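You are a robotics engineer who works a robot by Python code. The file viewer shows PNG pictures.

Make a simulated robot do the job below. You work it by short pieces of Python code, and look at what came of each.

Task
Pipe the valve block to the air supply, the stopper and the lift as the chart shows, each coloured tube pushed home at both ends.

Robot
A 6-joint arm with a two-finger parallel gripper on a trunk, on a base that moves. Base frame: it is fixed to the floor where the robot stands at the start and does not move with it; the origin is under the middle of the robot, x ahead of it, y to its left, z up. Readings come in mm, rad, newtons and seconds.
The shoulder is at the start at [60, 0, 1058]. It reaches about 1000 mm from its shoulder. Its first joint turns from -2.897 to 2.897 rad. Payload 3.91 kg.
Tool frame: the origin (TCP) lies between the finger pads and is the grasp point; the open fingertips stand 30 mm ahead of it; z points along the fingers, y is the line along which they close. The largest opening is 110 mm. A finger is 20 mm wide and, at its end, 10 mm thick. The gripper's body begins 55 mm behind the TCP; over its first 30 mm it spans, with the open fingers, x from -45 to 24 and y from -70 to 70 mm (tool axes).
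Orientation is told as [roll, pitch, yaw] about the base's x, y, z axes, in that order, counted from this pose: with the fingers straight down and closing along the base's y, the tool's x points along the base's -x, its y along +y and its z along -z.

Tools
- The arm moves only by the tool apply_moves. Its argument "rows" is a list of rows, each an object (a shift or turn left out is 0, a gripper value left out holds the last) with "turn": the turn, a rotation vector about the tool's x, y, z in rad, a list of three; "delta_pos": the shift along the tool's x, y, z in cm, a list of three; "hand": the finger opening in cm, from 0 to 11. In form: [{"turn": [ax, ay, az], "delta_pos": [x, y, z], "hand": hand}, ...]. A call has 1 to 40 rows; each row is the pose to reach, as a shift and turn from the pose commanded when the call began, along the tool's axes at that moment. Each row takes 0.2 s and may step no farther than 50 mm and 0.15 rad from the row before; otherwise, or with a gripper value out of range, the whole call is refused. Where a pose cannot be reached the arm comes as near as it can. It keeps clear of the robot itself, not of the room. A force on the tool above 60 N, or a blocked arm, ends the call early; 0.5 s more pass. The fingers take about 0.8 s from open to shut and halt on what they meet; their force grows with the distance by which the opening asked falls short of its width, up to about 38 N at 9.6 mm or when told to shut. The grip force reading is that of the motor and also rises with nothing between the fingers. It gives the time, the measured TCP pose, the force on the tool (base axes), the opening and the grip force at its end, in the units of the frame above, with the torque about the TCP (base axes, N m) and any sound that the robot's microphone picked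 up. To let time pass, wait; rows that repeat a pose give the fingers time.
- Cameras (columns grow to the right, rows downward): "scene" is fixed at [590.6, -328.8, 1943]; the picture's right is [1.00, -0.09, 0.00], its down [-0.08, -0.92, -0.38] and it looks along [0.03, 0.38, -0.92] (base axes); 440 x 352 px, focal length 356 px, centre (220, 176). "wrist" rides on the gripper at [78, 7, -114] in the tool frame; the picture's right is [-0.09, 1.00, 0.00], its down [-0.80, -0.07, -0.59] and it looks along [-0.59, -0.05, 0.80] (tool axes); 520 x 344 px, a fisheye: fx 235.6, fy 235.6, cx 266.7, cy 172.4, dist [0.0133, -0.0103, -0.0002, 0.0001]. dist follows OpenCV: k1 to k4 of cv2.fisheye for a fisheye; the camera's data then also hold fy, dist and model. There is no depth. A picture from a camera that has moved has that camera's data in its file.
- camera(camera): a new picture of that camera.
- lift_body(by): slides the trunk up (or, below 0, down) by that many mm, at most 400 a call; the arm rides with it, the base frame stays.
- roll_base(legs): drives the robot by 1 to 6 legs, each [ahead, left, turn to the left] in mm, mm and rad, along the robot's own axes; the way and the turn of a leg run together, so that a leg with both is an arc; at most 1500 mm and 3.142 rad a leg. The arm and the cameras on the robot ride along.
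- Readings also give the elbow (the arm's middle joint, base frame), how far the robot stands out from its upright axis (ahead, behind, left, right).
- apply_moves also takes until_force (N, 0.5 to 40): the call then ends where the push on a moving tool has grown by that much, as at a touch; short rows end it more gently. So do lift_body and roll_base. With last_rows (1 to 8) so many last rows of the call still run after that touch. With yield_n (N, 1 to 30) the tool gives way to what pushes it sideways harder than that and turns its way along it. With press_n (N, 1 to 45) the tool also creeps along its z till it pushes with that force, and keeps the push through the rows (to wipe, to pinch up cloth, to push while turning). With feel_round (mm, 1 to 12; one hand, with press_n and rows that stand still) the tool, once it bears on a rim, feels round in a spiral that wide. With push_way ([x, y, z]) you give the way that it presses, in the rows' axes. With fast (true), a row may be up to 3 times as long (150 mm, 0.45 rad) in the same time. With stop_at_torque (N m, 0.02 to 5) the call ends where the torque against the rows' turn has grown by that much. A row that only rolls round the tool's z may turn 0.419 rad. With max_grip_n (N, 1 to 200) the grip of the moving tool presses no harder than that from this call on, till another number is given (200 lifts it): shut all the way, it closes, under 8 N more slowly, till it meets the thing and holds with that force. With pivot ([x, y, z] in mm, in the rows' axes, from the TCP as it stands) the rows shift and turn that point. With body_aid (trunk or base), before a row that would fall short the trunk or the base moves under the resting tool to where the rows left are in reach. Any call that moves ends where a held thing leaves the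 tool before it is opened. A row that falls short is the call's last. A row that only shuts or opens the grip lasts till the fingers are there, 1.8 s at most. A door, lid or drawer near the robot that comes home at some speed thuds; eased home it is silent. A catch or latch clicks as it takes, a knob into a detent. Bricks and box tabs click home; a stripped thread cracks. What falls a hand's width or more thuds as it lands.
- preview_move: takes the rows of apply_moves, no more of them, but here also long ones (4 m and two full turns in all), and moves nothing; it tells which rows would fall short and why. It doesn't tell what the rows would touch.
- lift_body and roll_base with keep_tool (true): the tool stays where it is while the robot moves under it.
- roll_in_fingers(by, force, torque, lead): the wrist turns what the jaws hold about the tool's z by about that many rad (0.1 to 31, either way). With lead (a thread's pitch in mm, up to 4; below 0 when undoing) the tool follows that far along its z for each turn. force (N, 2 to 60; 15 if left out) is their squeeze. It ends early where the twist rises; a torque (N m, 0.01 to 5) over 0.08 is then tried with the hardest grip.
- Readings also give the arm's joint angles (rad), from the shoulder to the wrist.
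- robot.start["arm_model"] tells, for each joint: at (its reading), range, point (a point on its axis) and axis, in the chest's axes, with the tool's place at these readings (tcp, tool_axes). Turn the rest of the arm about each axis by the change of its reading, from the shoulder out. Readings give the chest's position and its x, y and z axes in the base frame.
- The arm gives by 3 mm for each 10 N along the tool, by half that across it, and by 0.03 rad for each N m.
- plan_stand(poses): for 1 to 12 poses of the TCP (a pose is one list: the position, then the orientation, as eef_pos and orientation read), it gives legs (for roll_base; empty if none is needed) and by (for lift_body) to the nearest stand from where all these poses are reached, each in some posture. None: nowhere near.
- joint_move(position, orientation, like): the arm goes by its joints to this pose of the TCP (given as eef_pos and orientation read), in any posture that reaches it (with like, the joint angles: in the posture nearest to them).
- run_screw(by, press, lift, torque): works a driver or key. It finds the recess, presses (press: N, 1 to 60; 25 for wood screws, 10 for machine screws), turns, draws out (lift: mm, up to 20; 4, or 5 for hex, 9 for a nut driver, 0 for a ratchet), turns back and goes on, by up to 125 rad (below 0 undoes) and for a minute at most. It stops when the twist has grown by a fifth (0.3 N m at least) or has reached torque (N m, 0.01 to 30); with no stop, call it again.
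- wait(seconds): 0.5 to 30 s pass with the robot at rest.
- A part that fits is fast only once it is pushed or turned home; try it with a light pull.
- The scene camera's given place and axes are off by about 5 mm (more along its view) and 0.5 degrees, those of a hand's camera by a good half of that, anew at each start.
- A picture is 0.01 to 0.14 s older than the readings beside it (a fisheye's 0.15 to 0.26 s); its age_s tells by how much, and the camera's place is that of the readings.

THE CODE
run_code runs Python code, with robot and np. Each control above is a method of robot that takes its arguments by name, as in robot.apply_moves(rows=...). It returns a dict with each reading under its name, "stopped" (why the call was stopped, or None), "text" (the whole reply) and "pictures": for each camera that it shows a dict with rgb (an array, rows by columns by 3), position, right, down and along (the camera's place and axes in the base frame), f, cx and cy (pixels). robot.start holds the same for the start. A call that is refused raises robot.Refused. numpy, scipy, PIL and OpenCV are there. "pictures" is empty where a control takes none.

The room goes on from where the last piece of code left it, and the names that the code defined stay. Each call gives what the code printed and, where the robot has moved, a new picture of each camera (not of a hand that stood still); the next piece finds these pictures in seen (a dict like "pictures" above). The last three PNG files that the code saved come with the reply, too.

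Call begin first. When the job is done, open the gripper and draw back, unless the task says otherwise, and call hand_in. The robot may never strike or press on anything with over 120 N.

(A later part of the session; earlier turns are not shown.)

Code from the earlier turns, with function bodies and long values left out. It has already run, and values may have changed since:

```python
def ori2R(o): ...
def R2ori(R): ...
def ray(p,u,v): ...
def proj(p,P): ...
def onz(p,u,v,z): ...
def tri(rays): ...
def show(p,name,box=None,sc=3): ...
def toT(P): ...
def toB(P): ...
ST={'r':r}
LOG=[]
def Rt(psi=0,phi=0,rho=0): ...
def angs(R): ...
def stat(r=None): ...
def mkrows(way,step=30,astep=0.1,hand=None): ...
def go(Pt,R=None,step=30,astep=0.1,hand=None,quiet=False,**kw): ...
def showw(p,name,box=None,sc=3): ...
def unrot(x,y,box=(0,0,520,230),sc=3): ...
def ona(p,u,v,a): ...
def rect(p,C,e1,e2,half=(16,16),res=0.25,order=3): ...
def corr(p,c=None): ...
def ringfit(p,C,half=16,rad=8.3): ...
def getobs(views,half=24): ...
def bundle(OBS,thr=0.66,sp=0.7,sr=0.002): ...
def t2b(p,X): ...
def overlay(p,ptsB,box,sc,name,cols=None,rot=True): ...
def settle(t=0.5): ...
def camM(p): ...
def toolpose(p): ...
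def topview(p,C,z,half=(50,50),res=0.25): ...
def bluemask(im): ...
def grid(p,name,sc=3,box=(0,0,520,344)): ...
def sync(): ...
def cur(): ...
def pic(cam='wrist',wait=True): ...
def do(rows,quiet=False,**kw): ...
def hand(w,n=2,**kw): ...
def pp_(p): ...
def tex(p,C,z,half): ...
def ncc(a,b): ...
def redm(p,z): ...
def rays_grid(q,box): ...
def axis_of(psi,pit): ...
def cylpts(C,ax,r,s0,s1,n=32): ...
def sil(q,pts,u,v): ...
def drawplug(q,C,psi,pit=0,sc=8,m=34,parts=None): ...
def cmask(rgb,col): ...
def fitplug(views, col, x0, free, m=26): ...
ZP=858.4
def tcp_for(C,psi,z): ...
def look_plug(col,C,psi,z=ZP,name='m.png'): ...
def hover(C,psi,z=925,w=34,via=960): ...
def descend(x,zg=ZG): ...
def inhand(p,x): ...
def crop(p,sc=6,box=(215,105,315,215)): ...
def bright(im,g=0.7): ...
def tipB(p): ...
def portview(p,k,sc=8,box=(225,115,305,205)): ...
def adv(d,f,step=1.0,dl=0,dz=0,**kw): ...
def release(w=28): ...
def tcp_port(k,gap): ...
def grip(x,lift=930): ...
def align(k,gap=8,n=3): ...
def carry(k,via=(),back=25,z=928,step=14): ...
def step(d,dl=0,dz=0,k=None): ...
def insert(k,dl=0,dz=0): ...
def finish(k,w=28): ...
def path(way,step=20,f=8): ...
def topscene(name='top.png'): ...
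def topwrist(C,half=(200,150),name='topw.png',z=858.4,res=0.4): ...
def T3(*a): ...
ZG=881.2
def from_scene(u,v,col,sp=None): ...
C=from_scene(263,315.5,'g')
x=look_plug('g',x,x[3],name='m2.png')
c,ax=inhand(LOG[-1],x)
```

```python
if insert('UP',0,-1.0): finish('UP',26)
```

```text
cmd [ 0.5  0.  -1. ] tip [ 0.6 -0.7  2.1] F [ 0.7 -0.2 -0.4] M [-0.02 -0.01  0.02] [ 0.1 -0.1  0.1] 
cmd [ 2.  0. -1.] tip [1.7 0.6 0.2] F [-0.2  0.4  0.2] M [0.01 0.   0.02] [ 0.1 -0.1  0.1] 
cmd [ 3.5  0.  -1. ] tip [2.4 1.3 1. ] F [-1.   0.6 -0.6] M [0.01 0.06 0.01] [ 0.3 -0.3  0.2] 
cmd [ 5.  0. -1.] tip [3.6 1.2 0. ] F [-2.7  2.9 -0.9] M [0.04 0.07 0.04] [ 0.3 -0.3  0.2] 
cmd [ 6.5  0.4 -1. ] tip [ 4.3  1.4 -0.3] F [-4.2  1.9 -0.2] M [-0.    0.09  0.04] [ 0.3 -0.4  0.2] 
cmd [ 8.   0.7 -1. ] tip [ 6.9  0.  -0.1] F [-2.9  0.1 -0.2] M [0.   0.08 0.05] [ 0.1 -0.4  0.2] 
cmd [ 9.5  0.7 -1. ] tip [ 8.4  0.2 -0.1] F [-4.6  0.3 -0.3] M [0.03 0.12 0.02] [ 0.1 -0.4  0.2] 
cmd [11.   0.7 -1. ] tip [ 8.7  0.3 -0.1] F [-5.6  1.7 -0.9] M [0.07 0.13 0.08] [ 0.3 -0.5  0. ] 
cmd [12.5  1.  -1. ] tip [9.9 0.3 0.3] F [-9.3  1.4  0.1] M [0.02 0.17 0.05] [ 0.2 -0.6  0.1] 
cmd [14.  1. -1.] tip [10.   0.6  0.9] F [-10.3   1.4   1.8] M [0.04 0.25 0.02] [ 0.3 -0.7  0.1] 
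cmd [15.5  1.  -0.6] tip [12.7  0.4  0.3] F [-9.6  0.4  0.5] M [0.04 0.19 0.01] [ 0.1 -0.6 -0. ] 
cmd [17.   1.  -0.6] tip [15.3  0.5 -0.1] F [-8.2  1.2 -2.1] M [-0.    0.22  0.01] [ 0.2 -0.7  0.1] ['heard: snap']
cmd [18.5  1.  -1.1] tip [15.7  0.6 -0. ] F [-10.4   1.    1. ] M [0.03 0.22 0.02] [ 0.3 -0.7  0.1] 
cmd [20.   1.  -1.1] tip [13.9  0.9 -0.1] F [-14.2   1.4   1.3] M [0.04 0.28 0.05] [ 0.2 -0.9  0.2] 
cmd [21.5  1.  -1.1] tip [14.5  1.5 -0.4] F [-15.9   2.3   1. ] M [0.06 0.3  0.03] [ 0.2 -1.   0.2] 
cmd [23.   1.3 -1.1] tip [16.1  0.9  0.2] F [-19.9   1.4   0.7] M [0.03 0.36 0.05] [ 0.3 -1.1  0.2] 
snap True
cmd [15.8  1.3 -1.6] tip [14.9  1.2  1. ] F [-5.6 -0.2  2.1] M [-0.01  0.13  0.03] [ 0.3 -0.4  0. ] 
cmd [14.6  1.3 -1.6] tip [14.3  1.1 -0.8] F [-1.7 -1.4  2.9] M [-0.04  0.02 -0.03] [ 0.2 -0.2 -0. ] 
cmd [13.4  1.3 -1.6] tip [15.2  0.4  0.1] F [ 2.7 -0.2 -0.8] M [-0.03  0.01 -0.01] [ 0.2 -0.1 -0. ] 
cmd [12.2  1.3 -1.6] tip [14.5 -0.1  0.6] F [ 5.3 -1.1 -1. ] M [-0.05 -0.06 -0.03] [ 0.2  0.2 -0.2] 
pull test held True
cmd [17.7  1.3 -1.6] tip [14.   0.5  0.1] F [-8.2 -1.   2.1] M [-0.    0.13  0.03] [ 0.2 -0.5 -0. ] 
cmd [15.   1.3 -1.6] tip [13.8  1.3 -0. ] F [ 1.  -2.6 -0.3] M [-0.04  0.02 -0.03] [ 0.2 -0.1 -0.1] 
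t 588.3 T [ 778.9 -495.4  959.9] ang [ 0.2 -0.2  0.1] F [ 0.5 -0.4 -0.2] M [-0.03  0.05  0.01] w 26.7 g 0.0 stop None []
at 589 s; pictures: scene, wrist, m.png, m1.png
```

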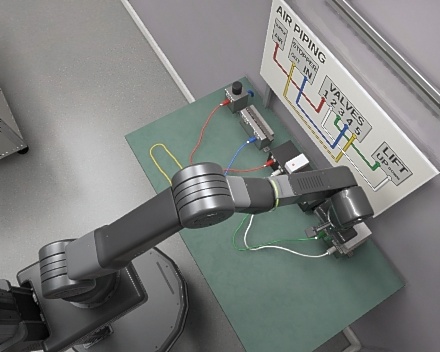

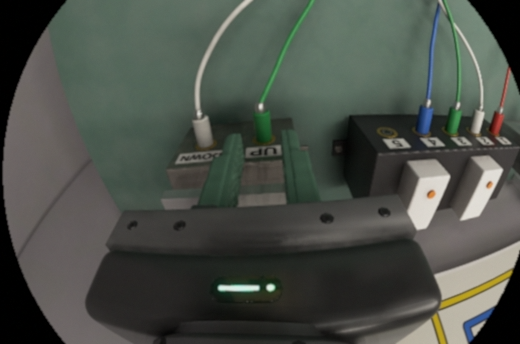

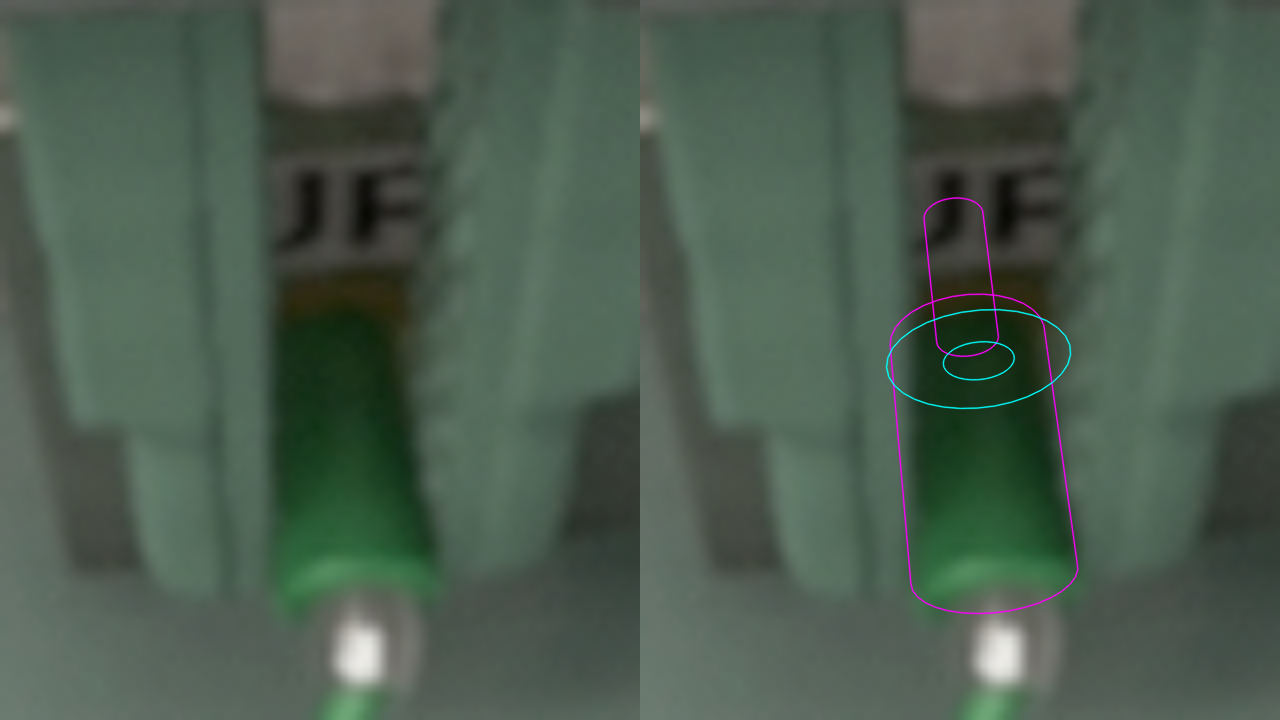

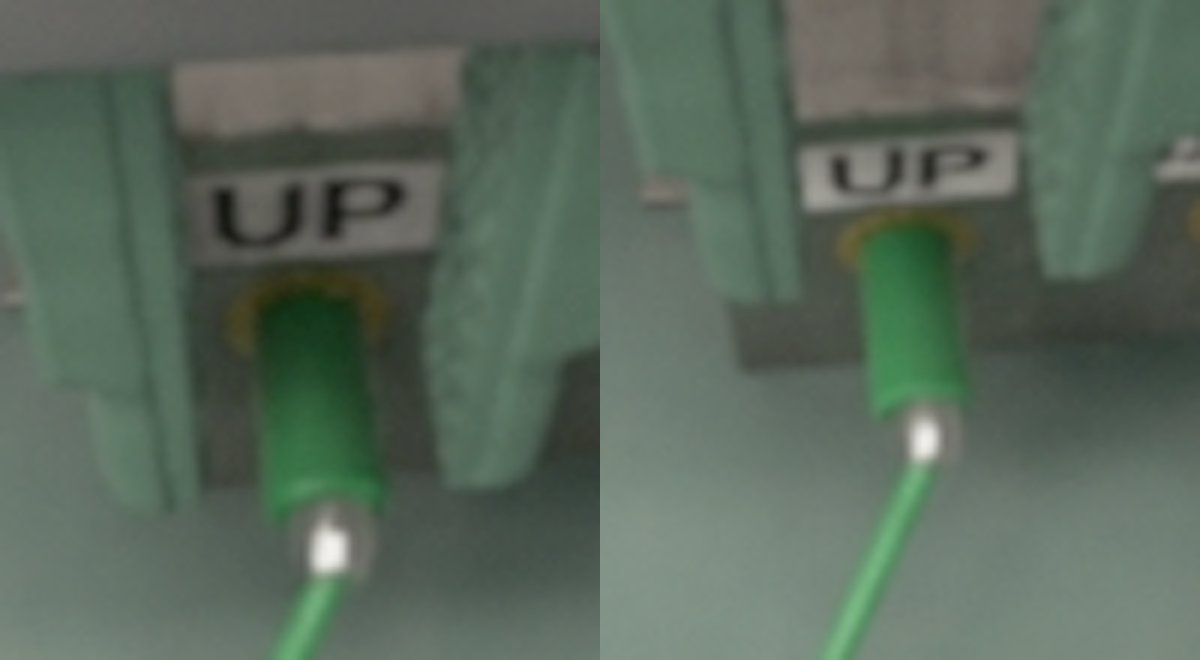

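```python
go([745,-490,1000],None,step=30,quiet=True)
go([620,-300,1000],Rt(-70,0),step=35,astep=0.13,quiet=True)
go([535,-203,950],Rt(-150,0),step=35,astep=0.13,hand=60)
print(ST['r']['joint angles'])
topwrist([530,-200],(90,80),res=0.18,z=856)
```

```text
t 595.3 T [ 535.9 -202.4  951.2] ang [-150.1   -0.2    0.1] F [-0.9 -0.5 -0.6] M [0.04 0.04 0.  ] w 59.9 g 0.1 stop None []
[-0.3, 0.545, 0.0, 1.838, -0.003, 0.756, 2.927]
at 596 s; pictures: scene, wrist, topw.png
```

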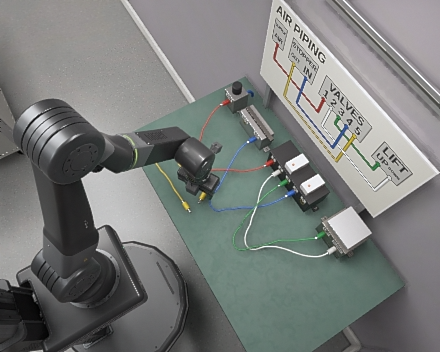

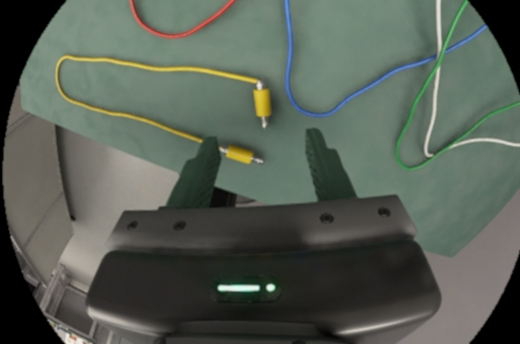

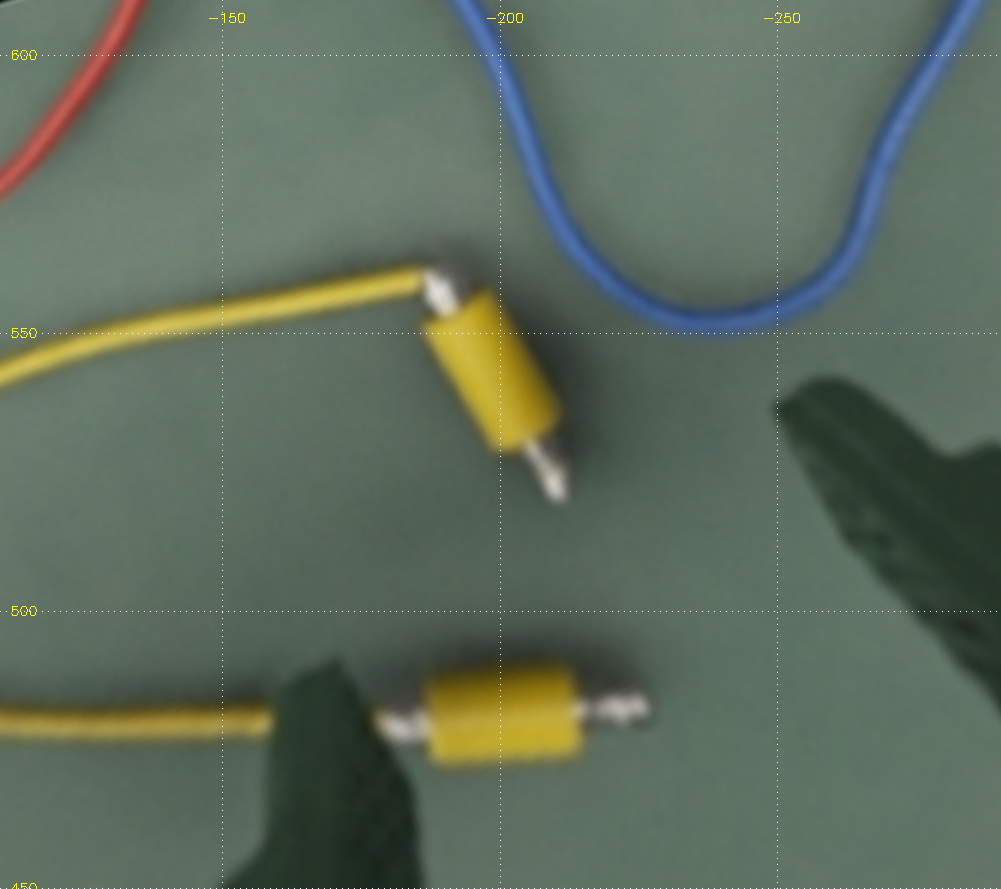

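```python
hover([543,-198.5,ZP],-150,z=915,w=21)
x=look_plug('y',[543,-198.5],-150,name='m1.png')
go(tcp_for(x[:3],x[3],898),Rt(x[3],0),step=6,until_force=4)
x=look_plug('y',x,x[3],name='m2.png'); print(inhand(LOG[-1],x)); print(ST['r']['joint angles'])
```

```text
t 597.0 T [ 542.8 -196.1  915.2] ang [-149.9   -0.     0.1] F [-0.1 -0.2  0.3] M [-0.03  0.    0.01] w 21.4 g 0.1 stop None []
plug [ 543.414 -197.723  858.4   -148.52 ]
t 598.7 T [ 543.7 -198.   897.3] ang [-148.6    0.1    0.1] F [ 0.4 -0.6 -0.7] M [ 0.02 -0.04 -0.02] w 21.4 g 0.1 stop None []
plug [ 543.548 -198.447  858.4   -148.815]
(array([-0.35 ,  2.121, 38.506]), array([-1.   , -0.003,  0.001]))
[-0.305, 0.681, 0.0, 1.836, -0.002, 0.627, 2.906]
at 599 s; pictures: scene, wrist, m1.png, m2.png
```

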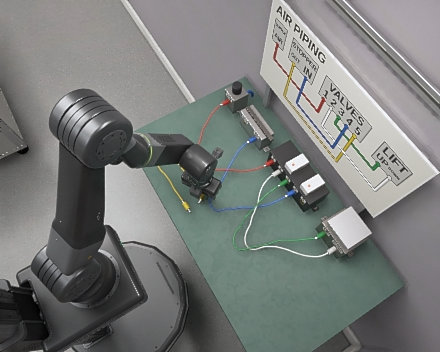

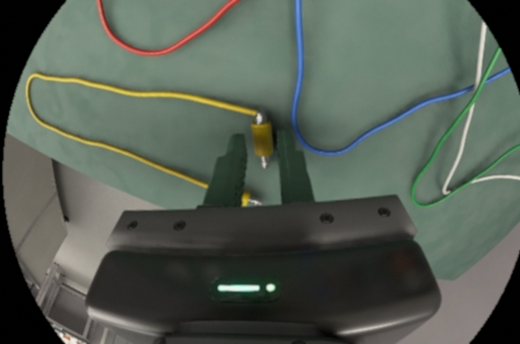

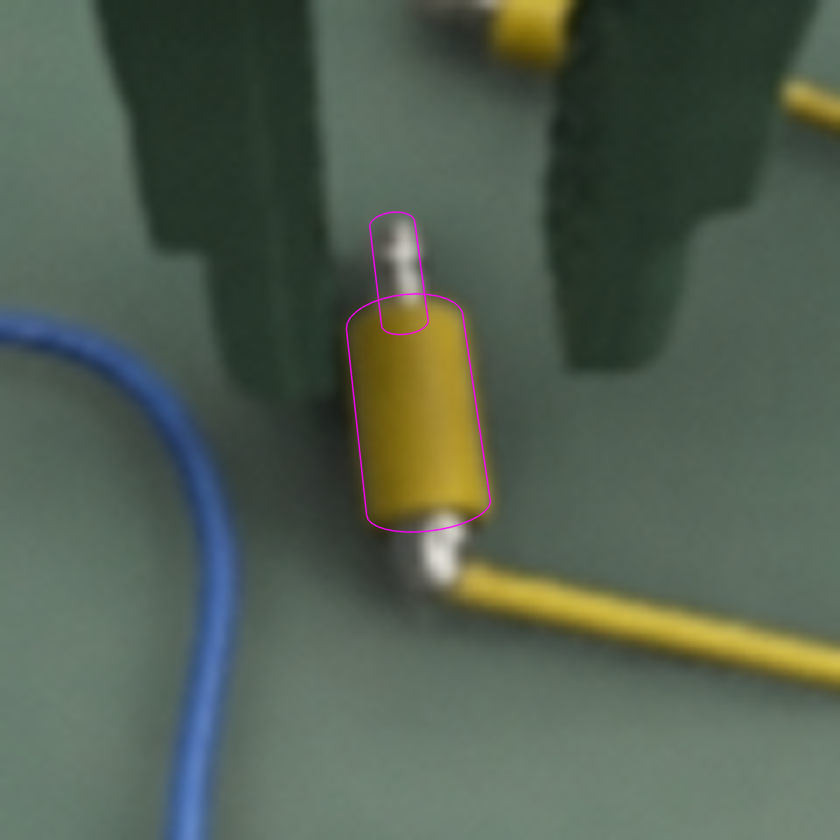

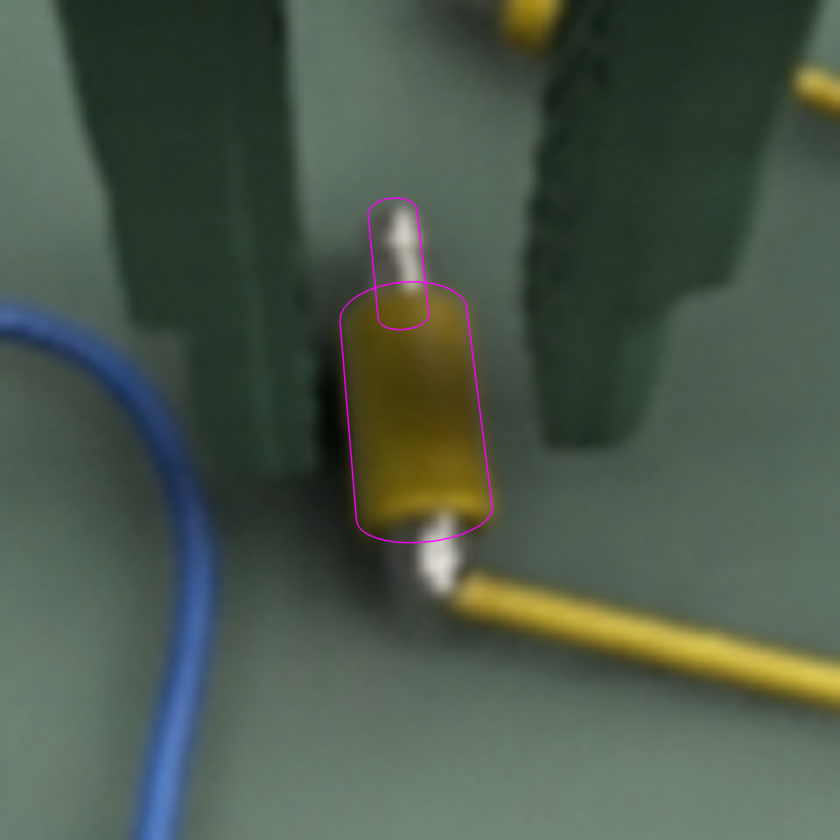

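```python
go(tcp_for(x[:3],x[3],881.5),Rt(x[3],0),step=3,until_force=3)
x=look_plug('y',x,x[3],name='m2.png'); print(inhand(LOG[-1],x))
```

```text
t 600.8 T [ 544.1 -196.7  881.9] ang [-148.6    0.2    0.1] F [-0.7 -0.2 -0.3] M [-0.01 -0.05 -0.01] w 21.4 g 0.2 stop None []
plug [ 543.363 -198.11   858.4   -146.215]
(array([-1.008,  1.513, 23.569]), array([-0.999,  0.043,  0.003]))
at 601 s; pictures: scene, wrist, m2.png
```

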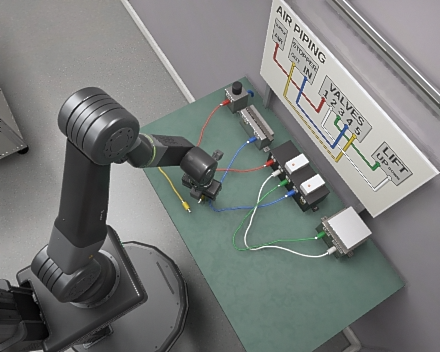

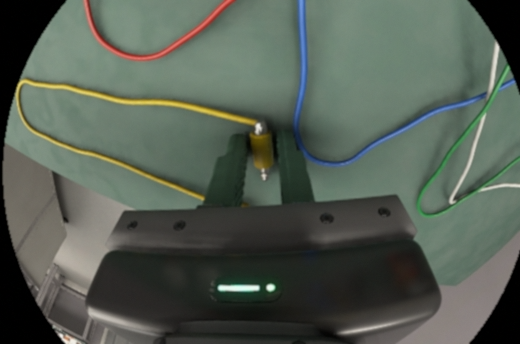

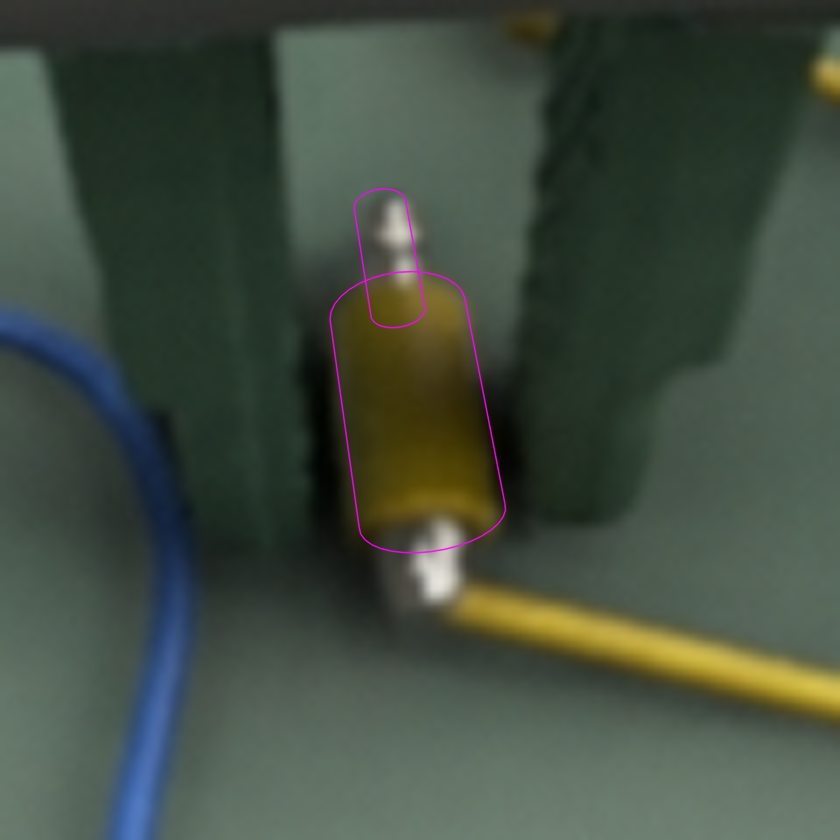

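```python
grip(x,lift=950)
if carry('OUT',via=[([590,-185,975],Rt(-85,0)),([680,-130,980],Rt(-35,0)),([738,-52,960],Rt(0,0))],step=20,back=14): align('OUT',n=2)
```

```text
t 602.6 T [ 544.1 -196.5  882.3] ang [-148.6    0.2   -0. ] F [-0.2  0.8 -0.5] M [-0.03  0.01 -0.01] w 12.2 g 38.4 stop None []
in hand [-1.008  2.    23.657]
t 604.9 T [ 543.9 -197.2  950.6] ang [-148.6    0.2   -0. ] F [ 1.2  1.  -0.1] M [ 0.05  0.01 -0.04] w 12.2 g 38.1 stop None []
t 620.6 T [756.4 -52.  920.9] ang [ 0.3  0.3 -0.1] F [-0.1 -0.3  0. ] M [ 0.04  0.03 -0.01] w 12.2 g 37.9 stop None []
err [ 1.26 -1.69  1.27] ang [ 0.44  0.28 -0.1 ]
err [-0.27 -0.23  0.51] ang [-0.14  0.14 -0.19]
at 622 s; pictures: scene, wrist, m1.png, m.png
```

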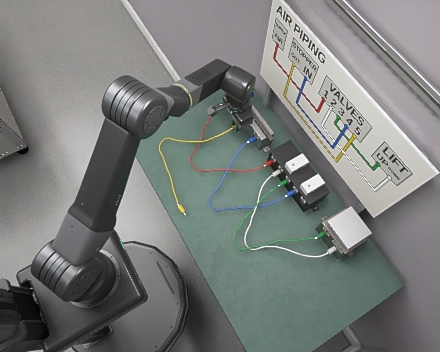

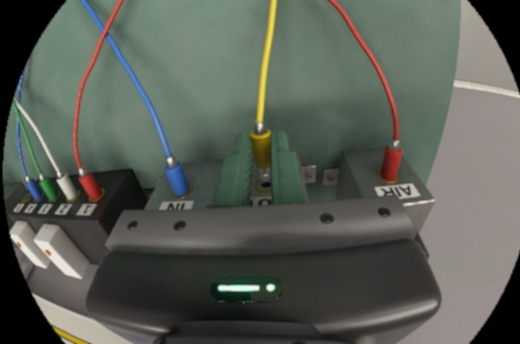

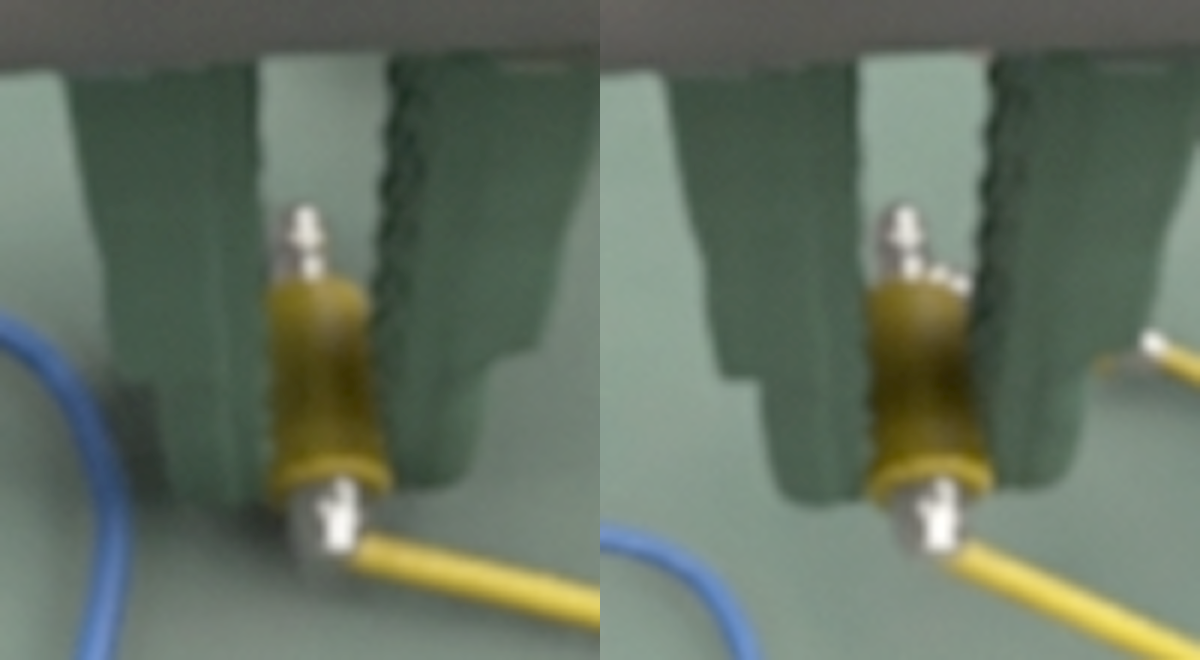

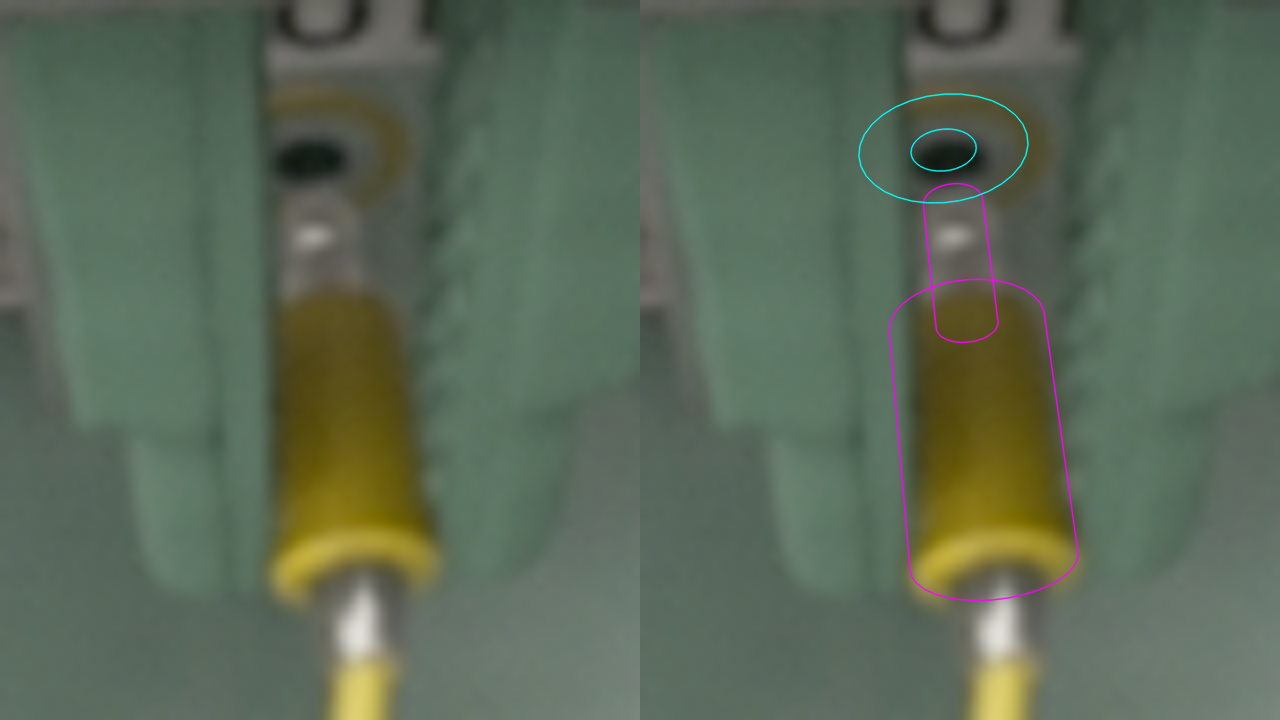

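```python
if insert('OUT',-0.1,-1.0): finish('OUT',26)
```

```text
cmd [ 0.5 -0.1 -1. ] tip [ 0.6 -1.   1.3] F [-2.6 -0.3  2. ] M [-0.01 -0.03  0.04] [-0.2  0.1 -0.1] 
cmd [ 2.  -0.1 -0.6] tip [ 1.5 -0.7  1.6] F [-2.2 -1.1  0.6] M [-0.04  0.04  0.  ] [ 0.   0.1 -0.2] 
cmd [ 3.5 -0.1 -0.6] tip [2.3 0.3 1.3] F [-3.7 -2.   1. ] M [-0.01  0.11 -0.04] [-0.2 -0.1 -0.1] 
cmd [ 5.  -0.4 -0.6] tip [4.2 0.4 2.3] F [-3.8  0.7  0.5] M [-0.02  0.07  0.03] [-0.1  0.  -0.1] 
cmd [ 6.5 -0.4 -0.6] tip [6.5 0.1 2.5] F [-4.2  1.2  0.6] M [0.01 0.09 0.01] [-0.1 -0.1 -0.1] 
cmd [ 8.  -0.4 -0.6] tip [6.5 0.5 1.7] F [-6.3  1.   0.3] M [0.01 0.09 0.06] [-0.  -0.3 -0.2] 
cmd [ 9.5 -0.4 -0.6] tip [6.5 0.2 1. ] F [-8.6  0.7  1.8] M [0.05 0.15 0.04] [-0.1 -0.2 -0.1] 
cmd [11.  -0.4 -0.2] tip [6.6 0.5 2.1] F [-11.1   0.1   1.5] M [0.03 0.29 0.01] [-0.2 -0.5 -0.2] 
cmd [12.5 -0.4 -0.2] tip [10.8  0.5  2.1] F [-9.3  0.2  0.5] M [-0.    0.2   0.04] [-0.1 -0.4 -0.1] 
cmd [14.  -0.4 -0.2] tip [12.   0.1  0.1] F [-9.5  0.4  0.9] M [0.   0.21 0.  ] [-0.1 -0.4 -0.2] ['heard: snap']
cmd [15.5 -0.4 -0.2] tip [12.3 -0.5  1.7] F [-12.3  -0.8   2.3] M [-0.03  0.25  0.04] [-0.  -0.5 -0.2] 
cmd [17.  -0.4  0.3] tip [11.9 -0.3  1.8] F [-13.9   0.5   1.6] M [-0.01  0.33  0.08] [ 0.2 -0.8 -0.1] 
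cmd [18.5 -0.4  0.7] tip [12.8 -0.5  2.1] F [-17.6  -0.5   2.4] M [0.01 0.34 0.01] [ 0.1 -1.  -0.2] 
snap True
cmd [12.2 -0.4  0.2] tip [11.6 -0.5  2. ] F [-2.   0.1 -1. ] M [0.03 0.12 0.01] [ 0.1 -0.3 -0. ] 
cmd [11.  -0.4  0.2] tip [12.2  0.4  2. ] F [ 3.3  0.8 -1.5] M [0.05 0.01 0.02] [-0.1  0.1  0. ] 
cmd [ 9.8 -0.4  0.2] tip [11.3  0.7  1.6] F [ 6.7  2.2 -3.4] M [ 0.05 -0.09  0.04] [-0.   0.2  0.1] 
pull test held True
cmd [15.7 -0.4  0.2] tip [11.9  0.   1.5] F [-11.8   0.3   3. ] M [-0.02  0.25  0.02] [ 0.  -0.7 -0.1] 
cmd [11.8 -0.4  0.2] tip [11.9  1.   2.8] F [-2.7  0.4 -0.2] M [0.01 0.09 0.05] [-0.  -0.2  0. ] 
t 644.7 T [772.8 -51.3 959.4] ang [-0.1 -0.1  0.4] F [-0.   0.4  0.9] M [0.01 0.   0.01] w 26.1 g 0.0 stop None []
at 645 s; pictures: scene, wrist, m.png, m1.png
```

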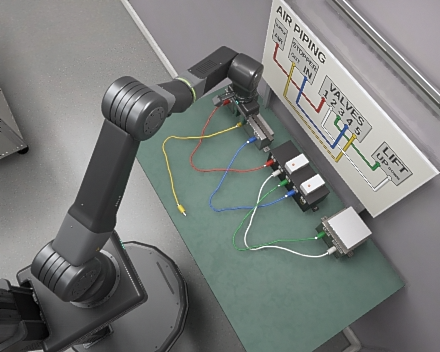

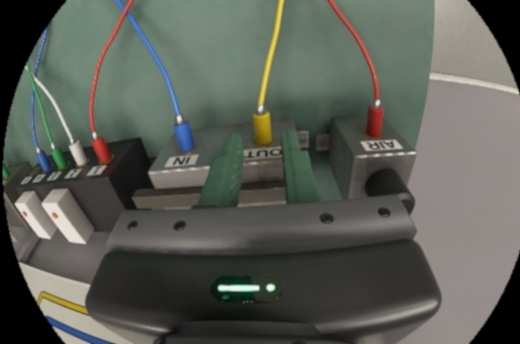

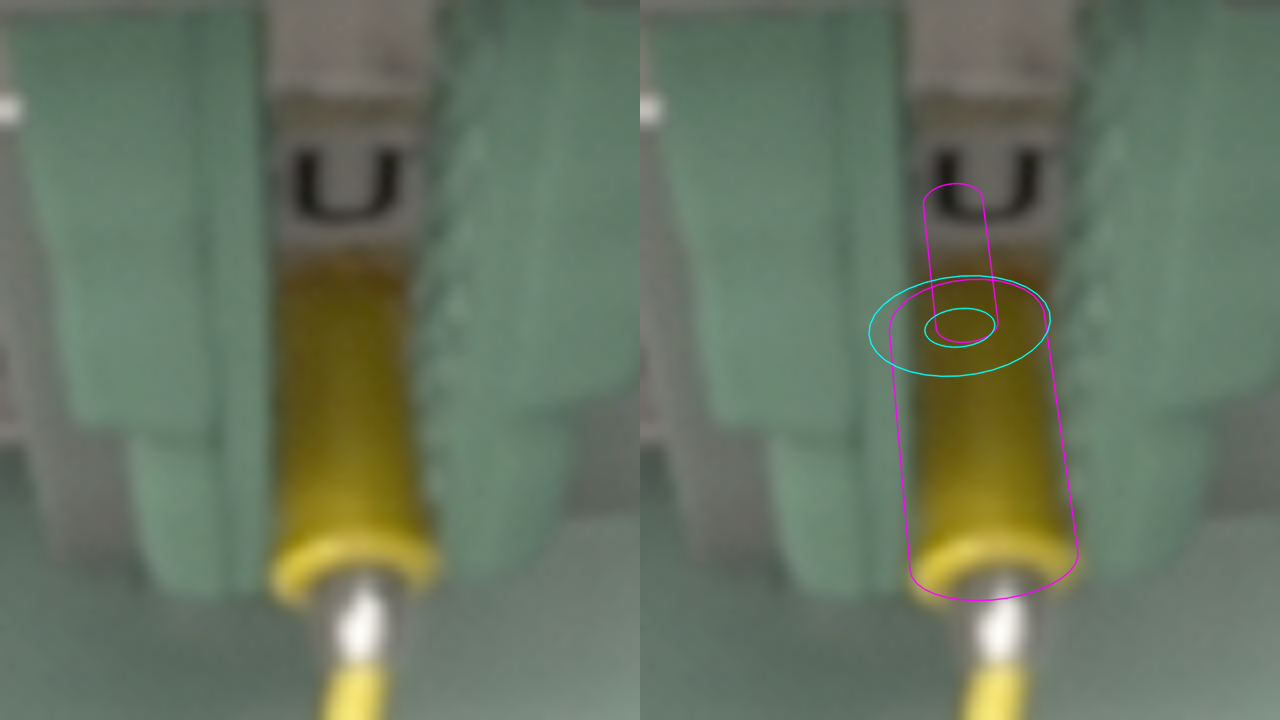

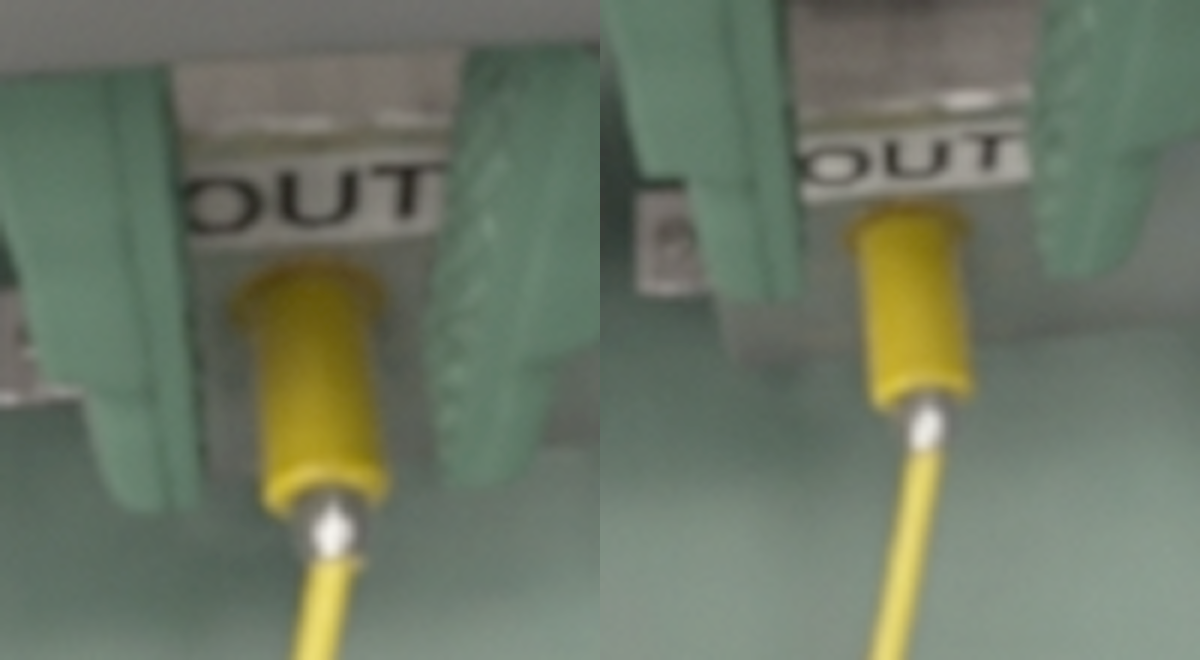

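```python
C=from_scene(181.5,209.5,'y'); print(C)
go([740,-55,990],None,step=30,quiet=True)
hover(C,-84,w=34,via=980)
x=look_plug('y',C,-84,name='m1.png')
```

```text
[ 460.905 -203.601  858.4  ]
t 649.9 T [ 458.3 -204.2  926.1] ang [-83.9   0.1   0.3] F [-0.1  0.2 -0.3] M [-0.01 -0.04  0.02] w 34.2 g 0.0 stop None []
plug [ 464.009 -200.23   858.4    -85.713]
at 650 s; pictures: scene, wrist, m1.png
```

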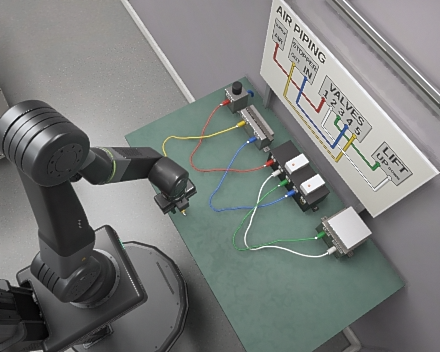

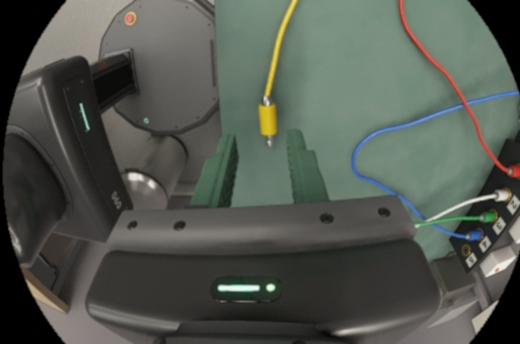

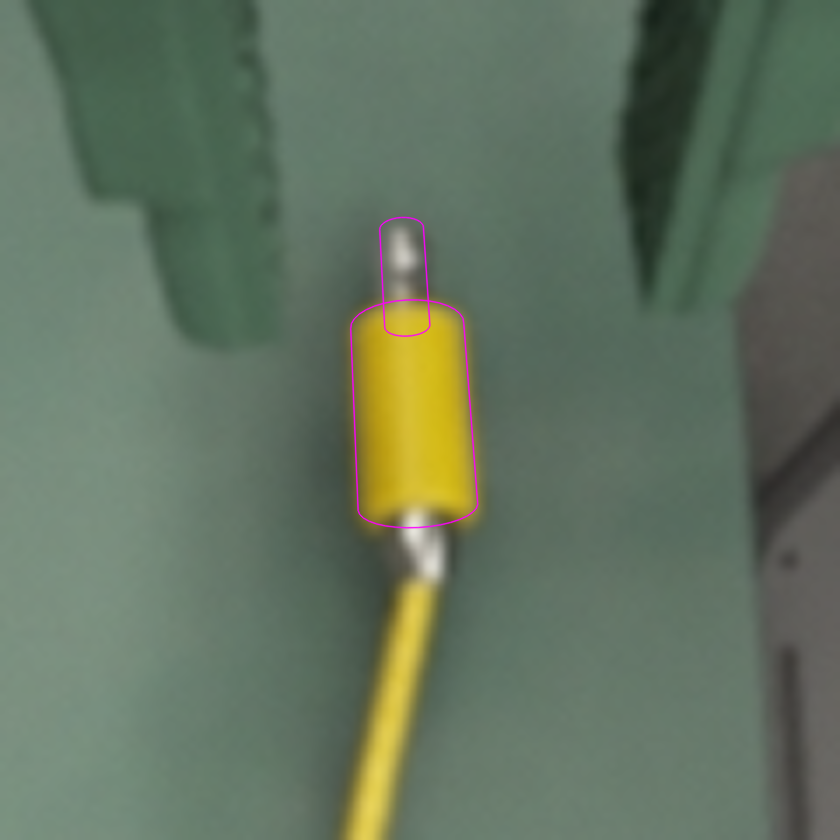

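```python
descend(x,ZG); x=look_plug('y',x,x[3],name='m2.png'); c,ax=inhand(LOG[-1],x); print(c,ax)
if abs(c[1]-2)<2.5 and abs(c[0]+1)<2.5:
    grip(x,lift=960)
    if carry('5',via=[([540,-230,1060],Rt(-75,0)),([660,-320,1060],Rt(-50,0)),([738,-382,975],Rt(-8,0))],step=20,back=14): align('5',n=2)
```

```text
t 654.0 T [ 463.9 -200.1  881.1] ang [-85.9   0.1   0.2] F [ 0.5 -0.4  0.1] M [ 0.   -0.07 -0.03] w 34.2 g 0.0 stop None []
plug [ 465.327 -200.307  858.4    -85.438]
[-0.71   3.252 21.9  ] [-1.     0.008 -0.003]
t 655.8 T [ 464.2 -199.9  880.8] ang [-85.9  -0.1   0.2] F [-0.2  0.3  0.5] M [0.02 0.   0.04] w 12.3 g 38.4 stop None []
in hand [-0.71   2.    21.553]
t 658.5 T [ 461.9 -201.4  961.3] ang [-85.9  -0.1   0.2] F [-0.7  0.2 -1.2] M [ 0.01 -0.02  0.  ] w 12.3 g 37.8 stop None []
t 680.5 T [ 757.1 -381.7  920. ] ang [-0.1  0.1 -0.2] F [0.4 0.  0.4] M [-0.   -0.01 -0.01] w 12.3 g 38.0 stop None []
err [-0.09  0.13  2.15] ang [ 0.1   0.06 -0.2 ]
err [ 0.57  1.01 -0.62] ang [-0.03  0.1  -0.16]
at 682 s; pictures: scene, wrist, m2.png, m1.png, m.png
```

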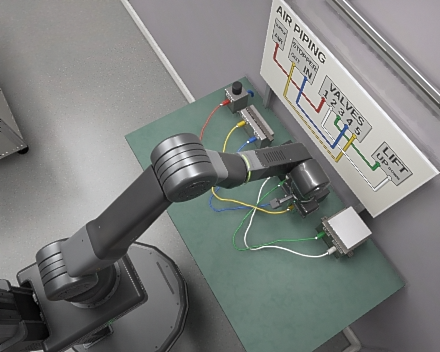

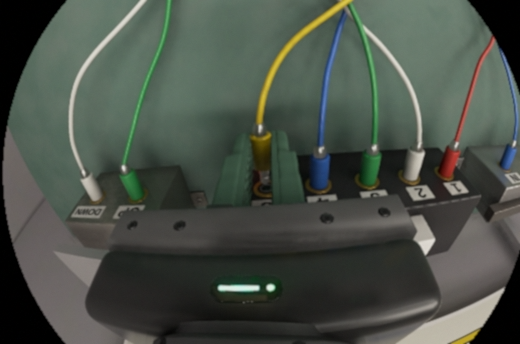

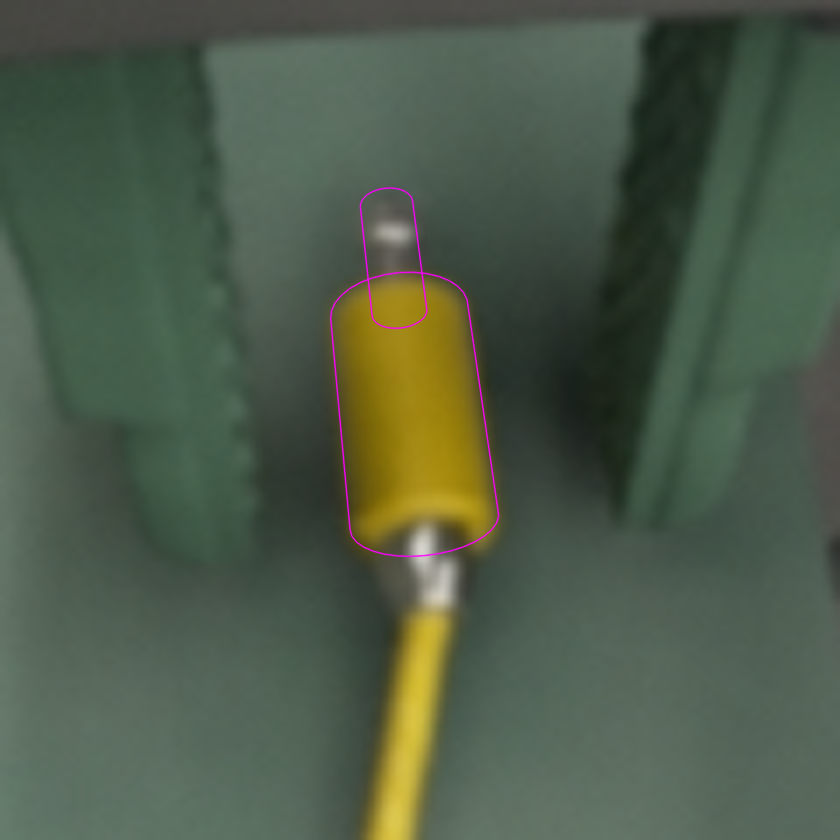

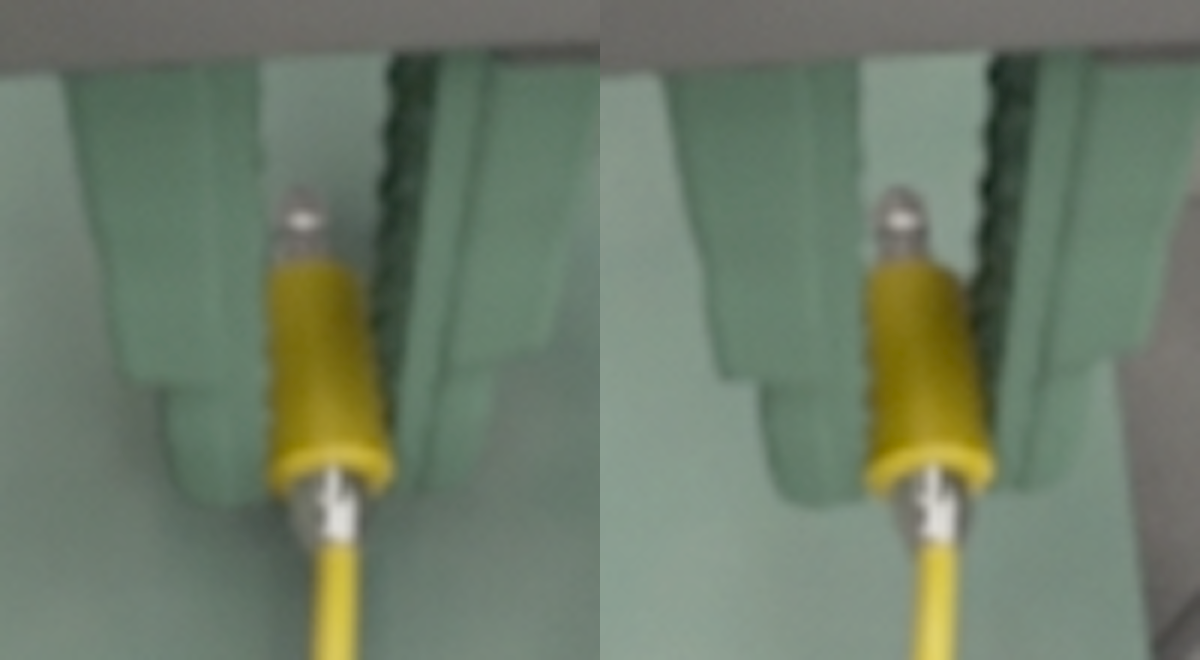

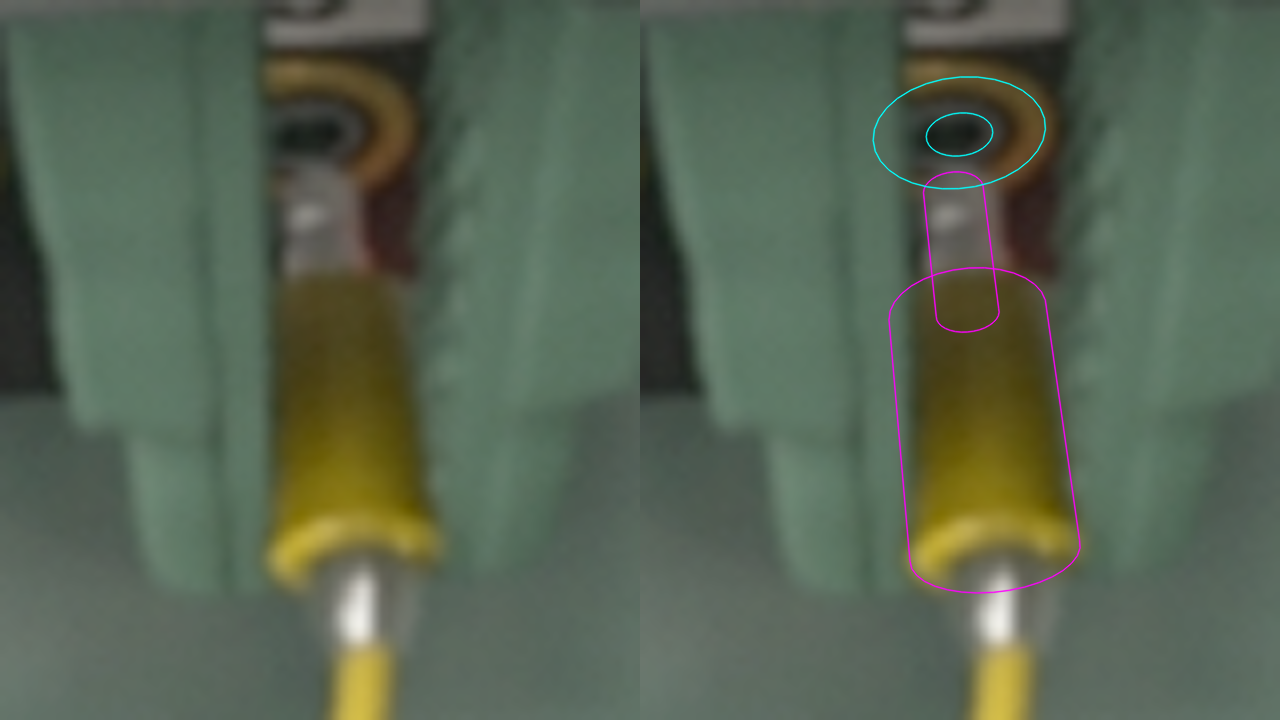

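```python
if insert('5',0.4,-0.3): finish('5',25)
```

```text
cmd [ 0.5  0.4 -0.3] tip [ 0.1 -0.   1.1] F [ 0.4 -0.3 -0.6] M [ 0.01  0.   -0.03] [ 0.  -0.  -0.2] 
cmd [ 2.   0.4 -0.3] tip [1.1 1.2 1.3] F [-1.   1.2 -0.4] M [0.05 0.04 0.  ] [ 0.1  0.  -0.3] 
cmd [ 3.5  0.4 -0.3] tip [ 2.8 -0.1  0.7] F [-2.3  0.9  0.4] M [0.04 0.05 0.  ] [ 0.  -0.2 -0.2] 
cmd [ 5.   0.4 -0.3] tip [ 1.7 -0.2 -0.8] F [-4.4  1.5 -0.7] M [0.05 0.05 0.05] [ 0.1 -0.1 -0.3] 
cmd [ 6.5  0.4 -0.3] tip [4.6 0.6 1. ] F [-2.4  1.6 -0.2] M [0.05 0.06 0.02] [ 0.2 -0.2 -0.1] 
cmd [ 8.   0.6 -0.3] tip [6.1 1.4 0.6] F [-3.4 -0.4 -1. ] M [-0.    0.07  0.01] [ 0.  -0.3 -0.2] 
cmd [ 9.5  0.6 -0.3] tip [5.5 1.1 1.4] F [-5.1  1.1  0.9] M [-0.02  0.1   0.  ] [-0.  -0.3 -0.2] 
cmd [11.   0.6 -0.3] tip [ 7.9  0.5 -0.6] F [-9.2  1.7  0.4] M [0.01 0.2  0.02] [ 0.1 -0.4 -0.2] 
cmd [12.5  0.9 -0.3] tip [8.3 2.2 0.2] F [-9.   0.8  0. ] M [0.03 0.17 0.03] [ 0.  -0.5  0.2] 
cmd [14.   0.9 -0.3] tip [ 8.6  0.5 -0.8] F [-13.2   0.8   1.2] M [-0.02  0.24  0.02] [ 0.  -0.7  0.2] 
cmd [15.5  0.9 -0.3] tip [12.8  0.8  0. ] F [-9.8  1.5  0.7] M [0.02 0.19 0.05] [ 0.  -0.5  0.1] ['heard: snap']
cmd [17.   1.1 -0.3] tip [12.5 -0.1 -0.7] F [-11.8   0.6   0.8] M [0.04 0.24 0.06] [ 0.1 -0.7  0. ] 
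cmd [18.5  1.1 -0.3] tip [12.8  0.6  0.2] F [-16.2   0.9   2.2] M [0.04 0.26 0.  ] [ 0.1 -0.8  0. ] 
cmd [20.   1.1  0.2] tip [13.   1.3  1.6] F [-18.3   1.1  -0.6] M [0.04 0.34 0.05] [ 0.1 -1.   0.2] 
snap True
cmd [13.4  1.1 -0.3] tip [11.7  0.8  1.4] F [-3.1  1.  -0.3] M [0.02 0.11 0.04] [ 0.1 -0.2  0.1] 
cmd [12.2  1.1 -0.3] tip [12.1  1.4  1.6] F [ 4.4 -0.1 -3.8] M [0.   0.01 0.02] [0.1 0.1 0. ] 
cmd [11.   1.1 -0.3] tip [13.2  1.8  0.7] F [ 6.6 -0.1 -4.9] M [-0.01 -0.   -0.03] [ 0.   0.1 -0.1] 
pull test held True
cmd [16.9  1.1 -0.3] tip [12.1  1.5 -0.4] F [-10.8  -0.8  -0.8] M [-0.    0.2  -0.01] [ 0.  -0.6  0. ] 
cmd [13.3  1.1 -0.3] tip [12.   0.6  1.8] F [-3.  -2.4 -0.3] M [-0.01  0.08 -0.04] [-0.  -0.1 -0.1] 
t 706.2 T [ 775.4 -381.3  960. ] ang [ 0.5 -0.2 -0.1] F [-0.2 -0.7  0. ] M [-0.   -0.01  0.02] w 25.5 g 0.0 stop None []
at 707 s; pictures: scene, wrist, m.png, m1.png
```

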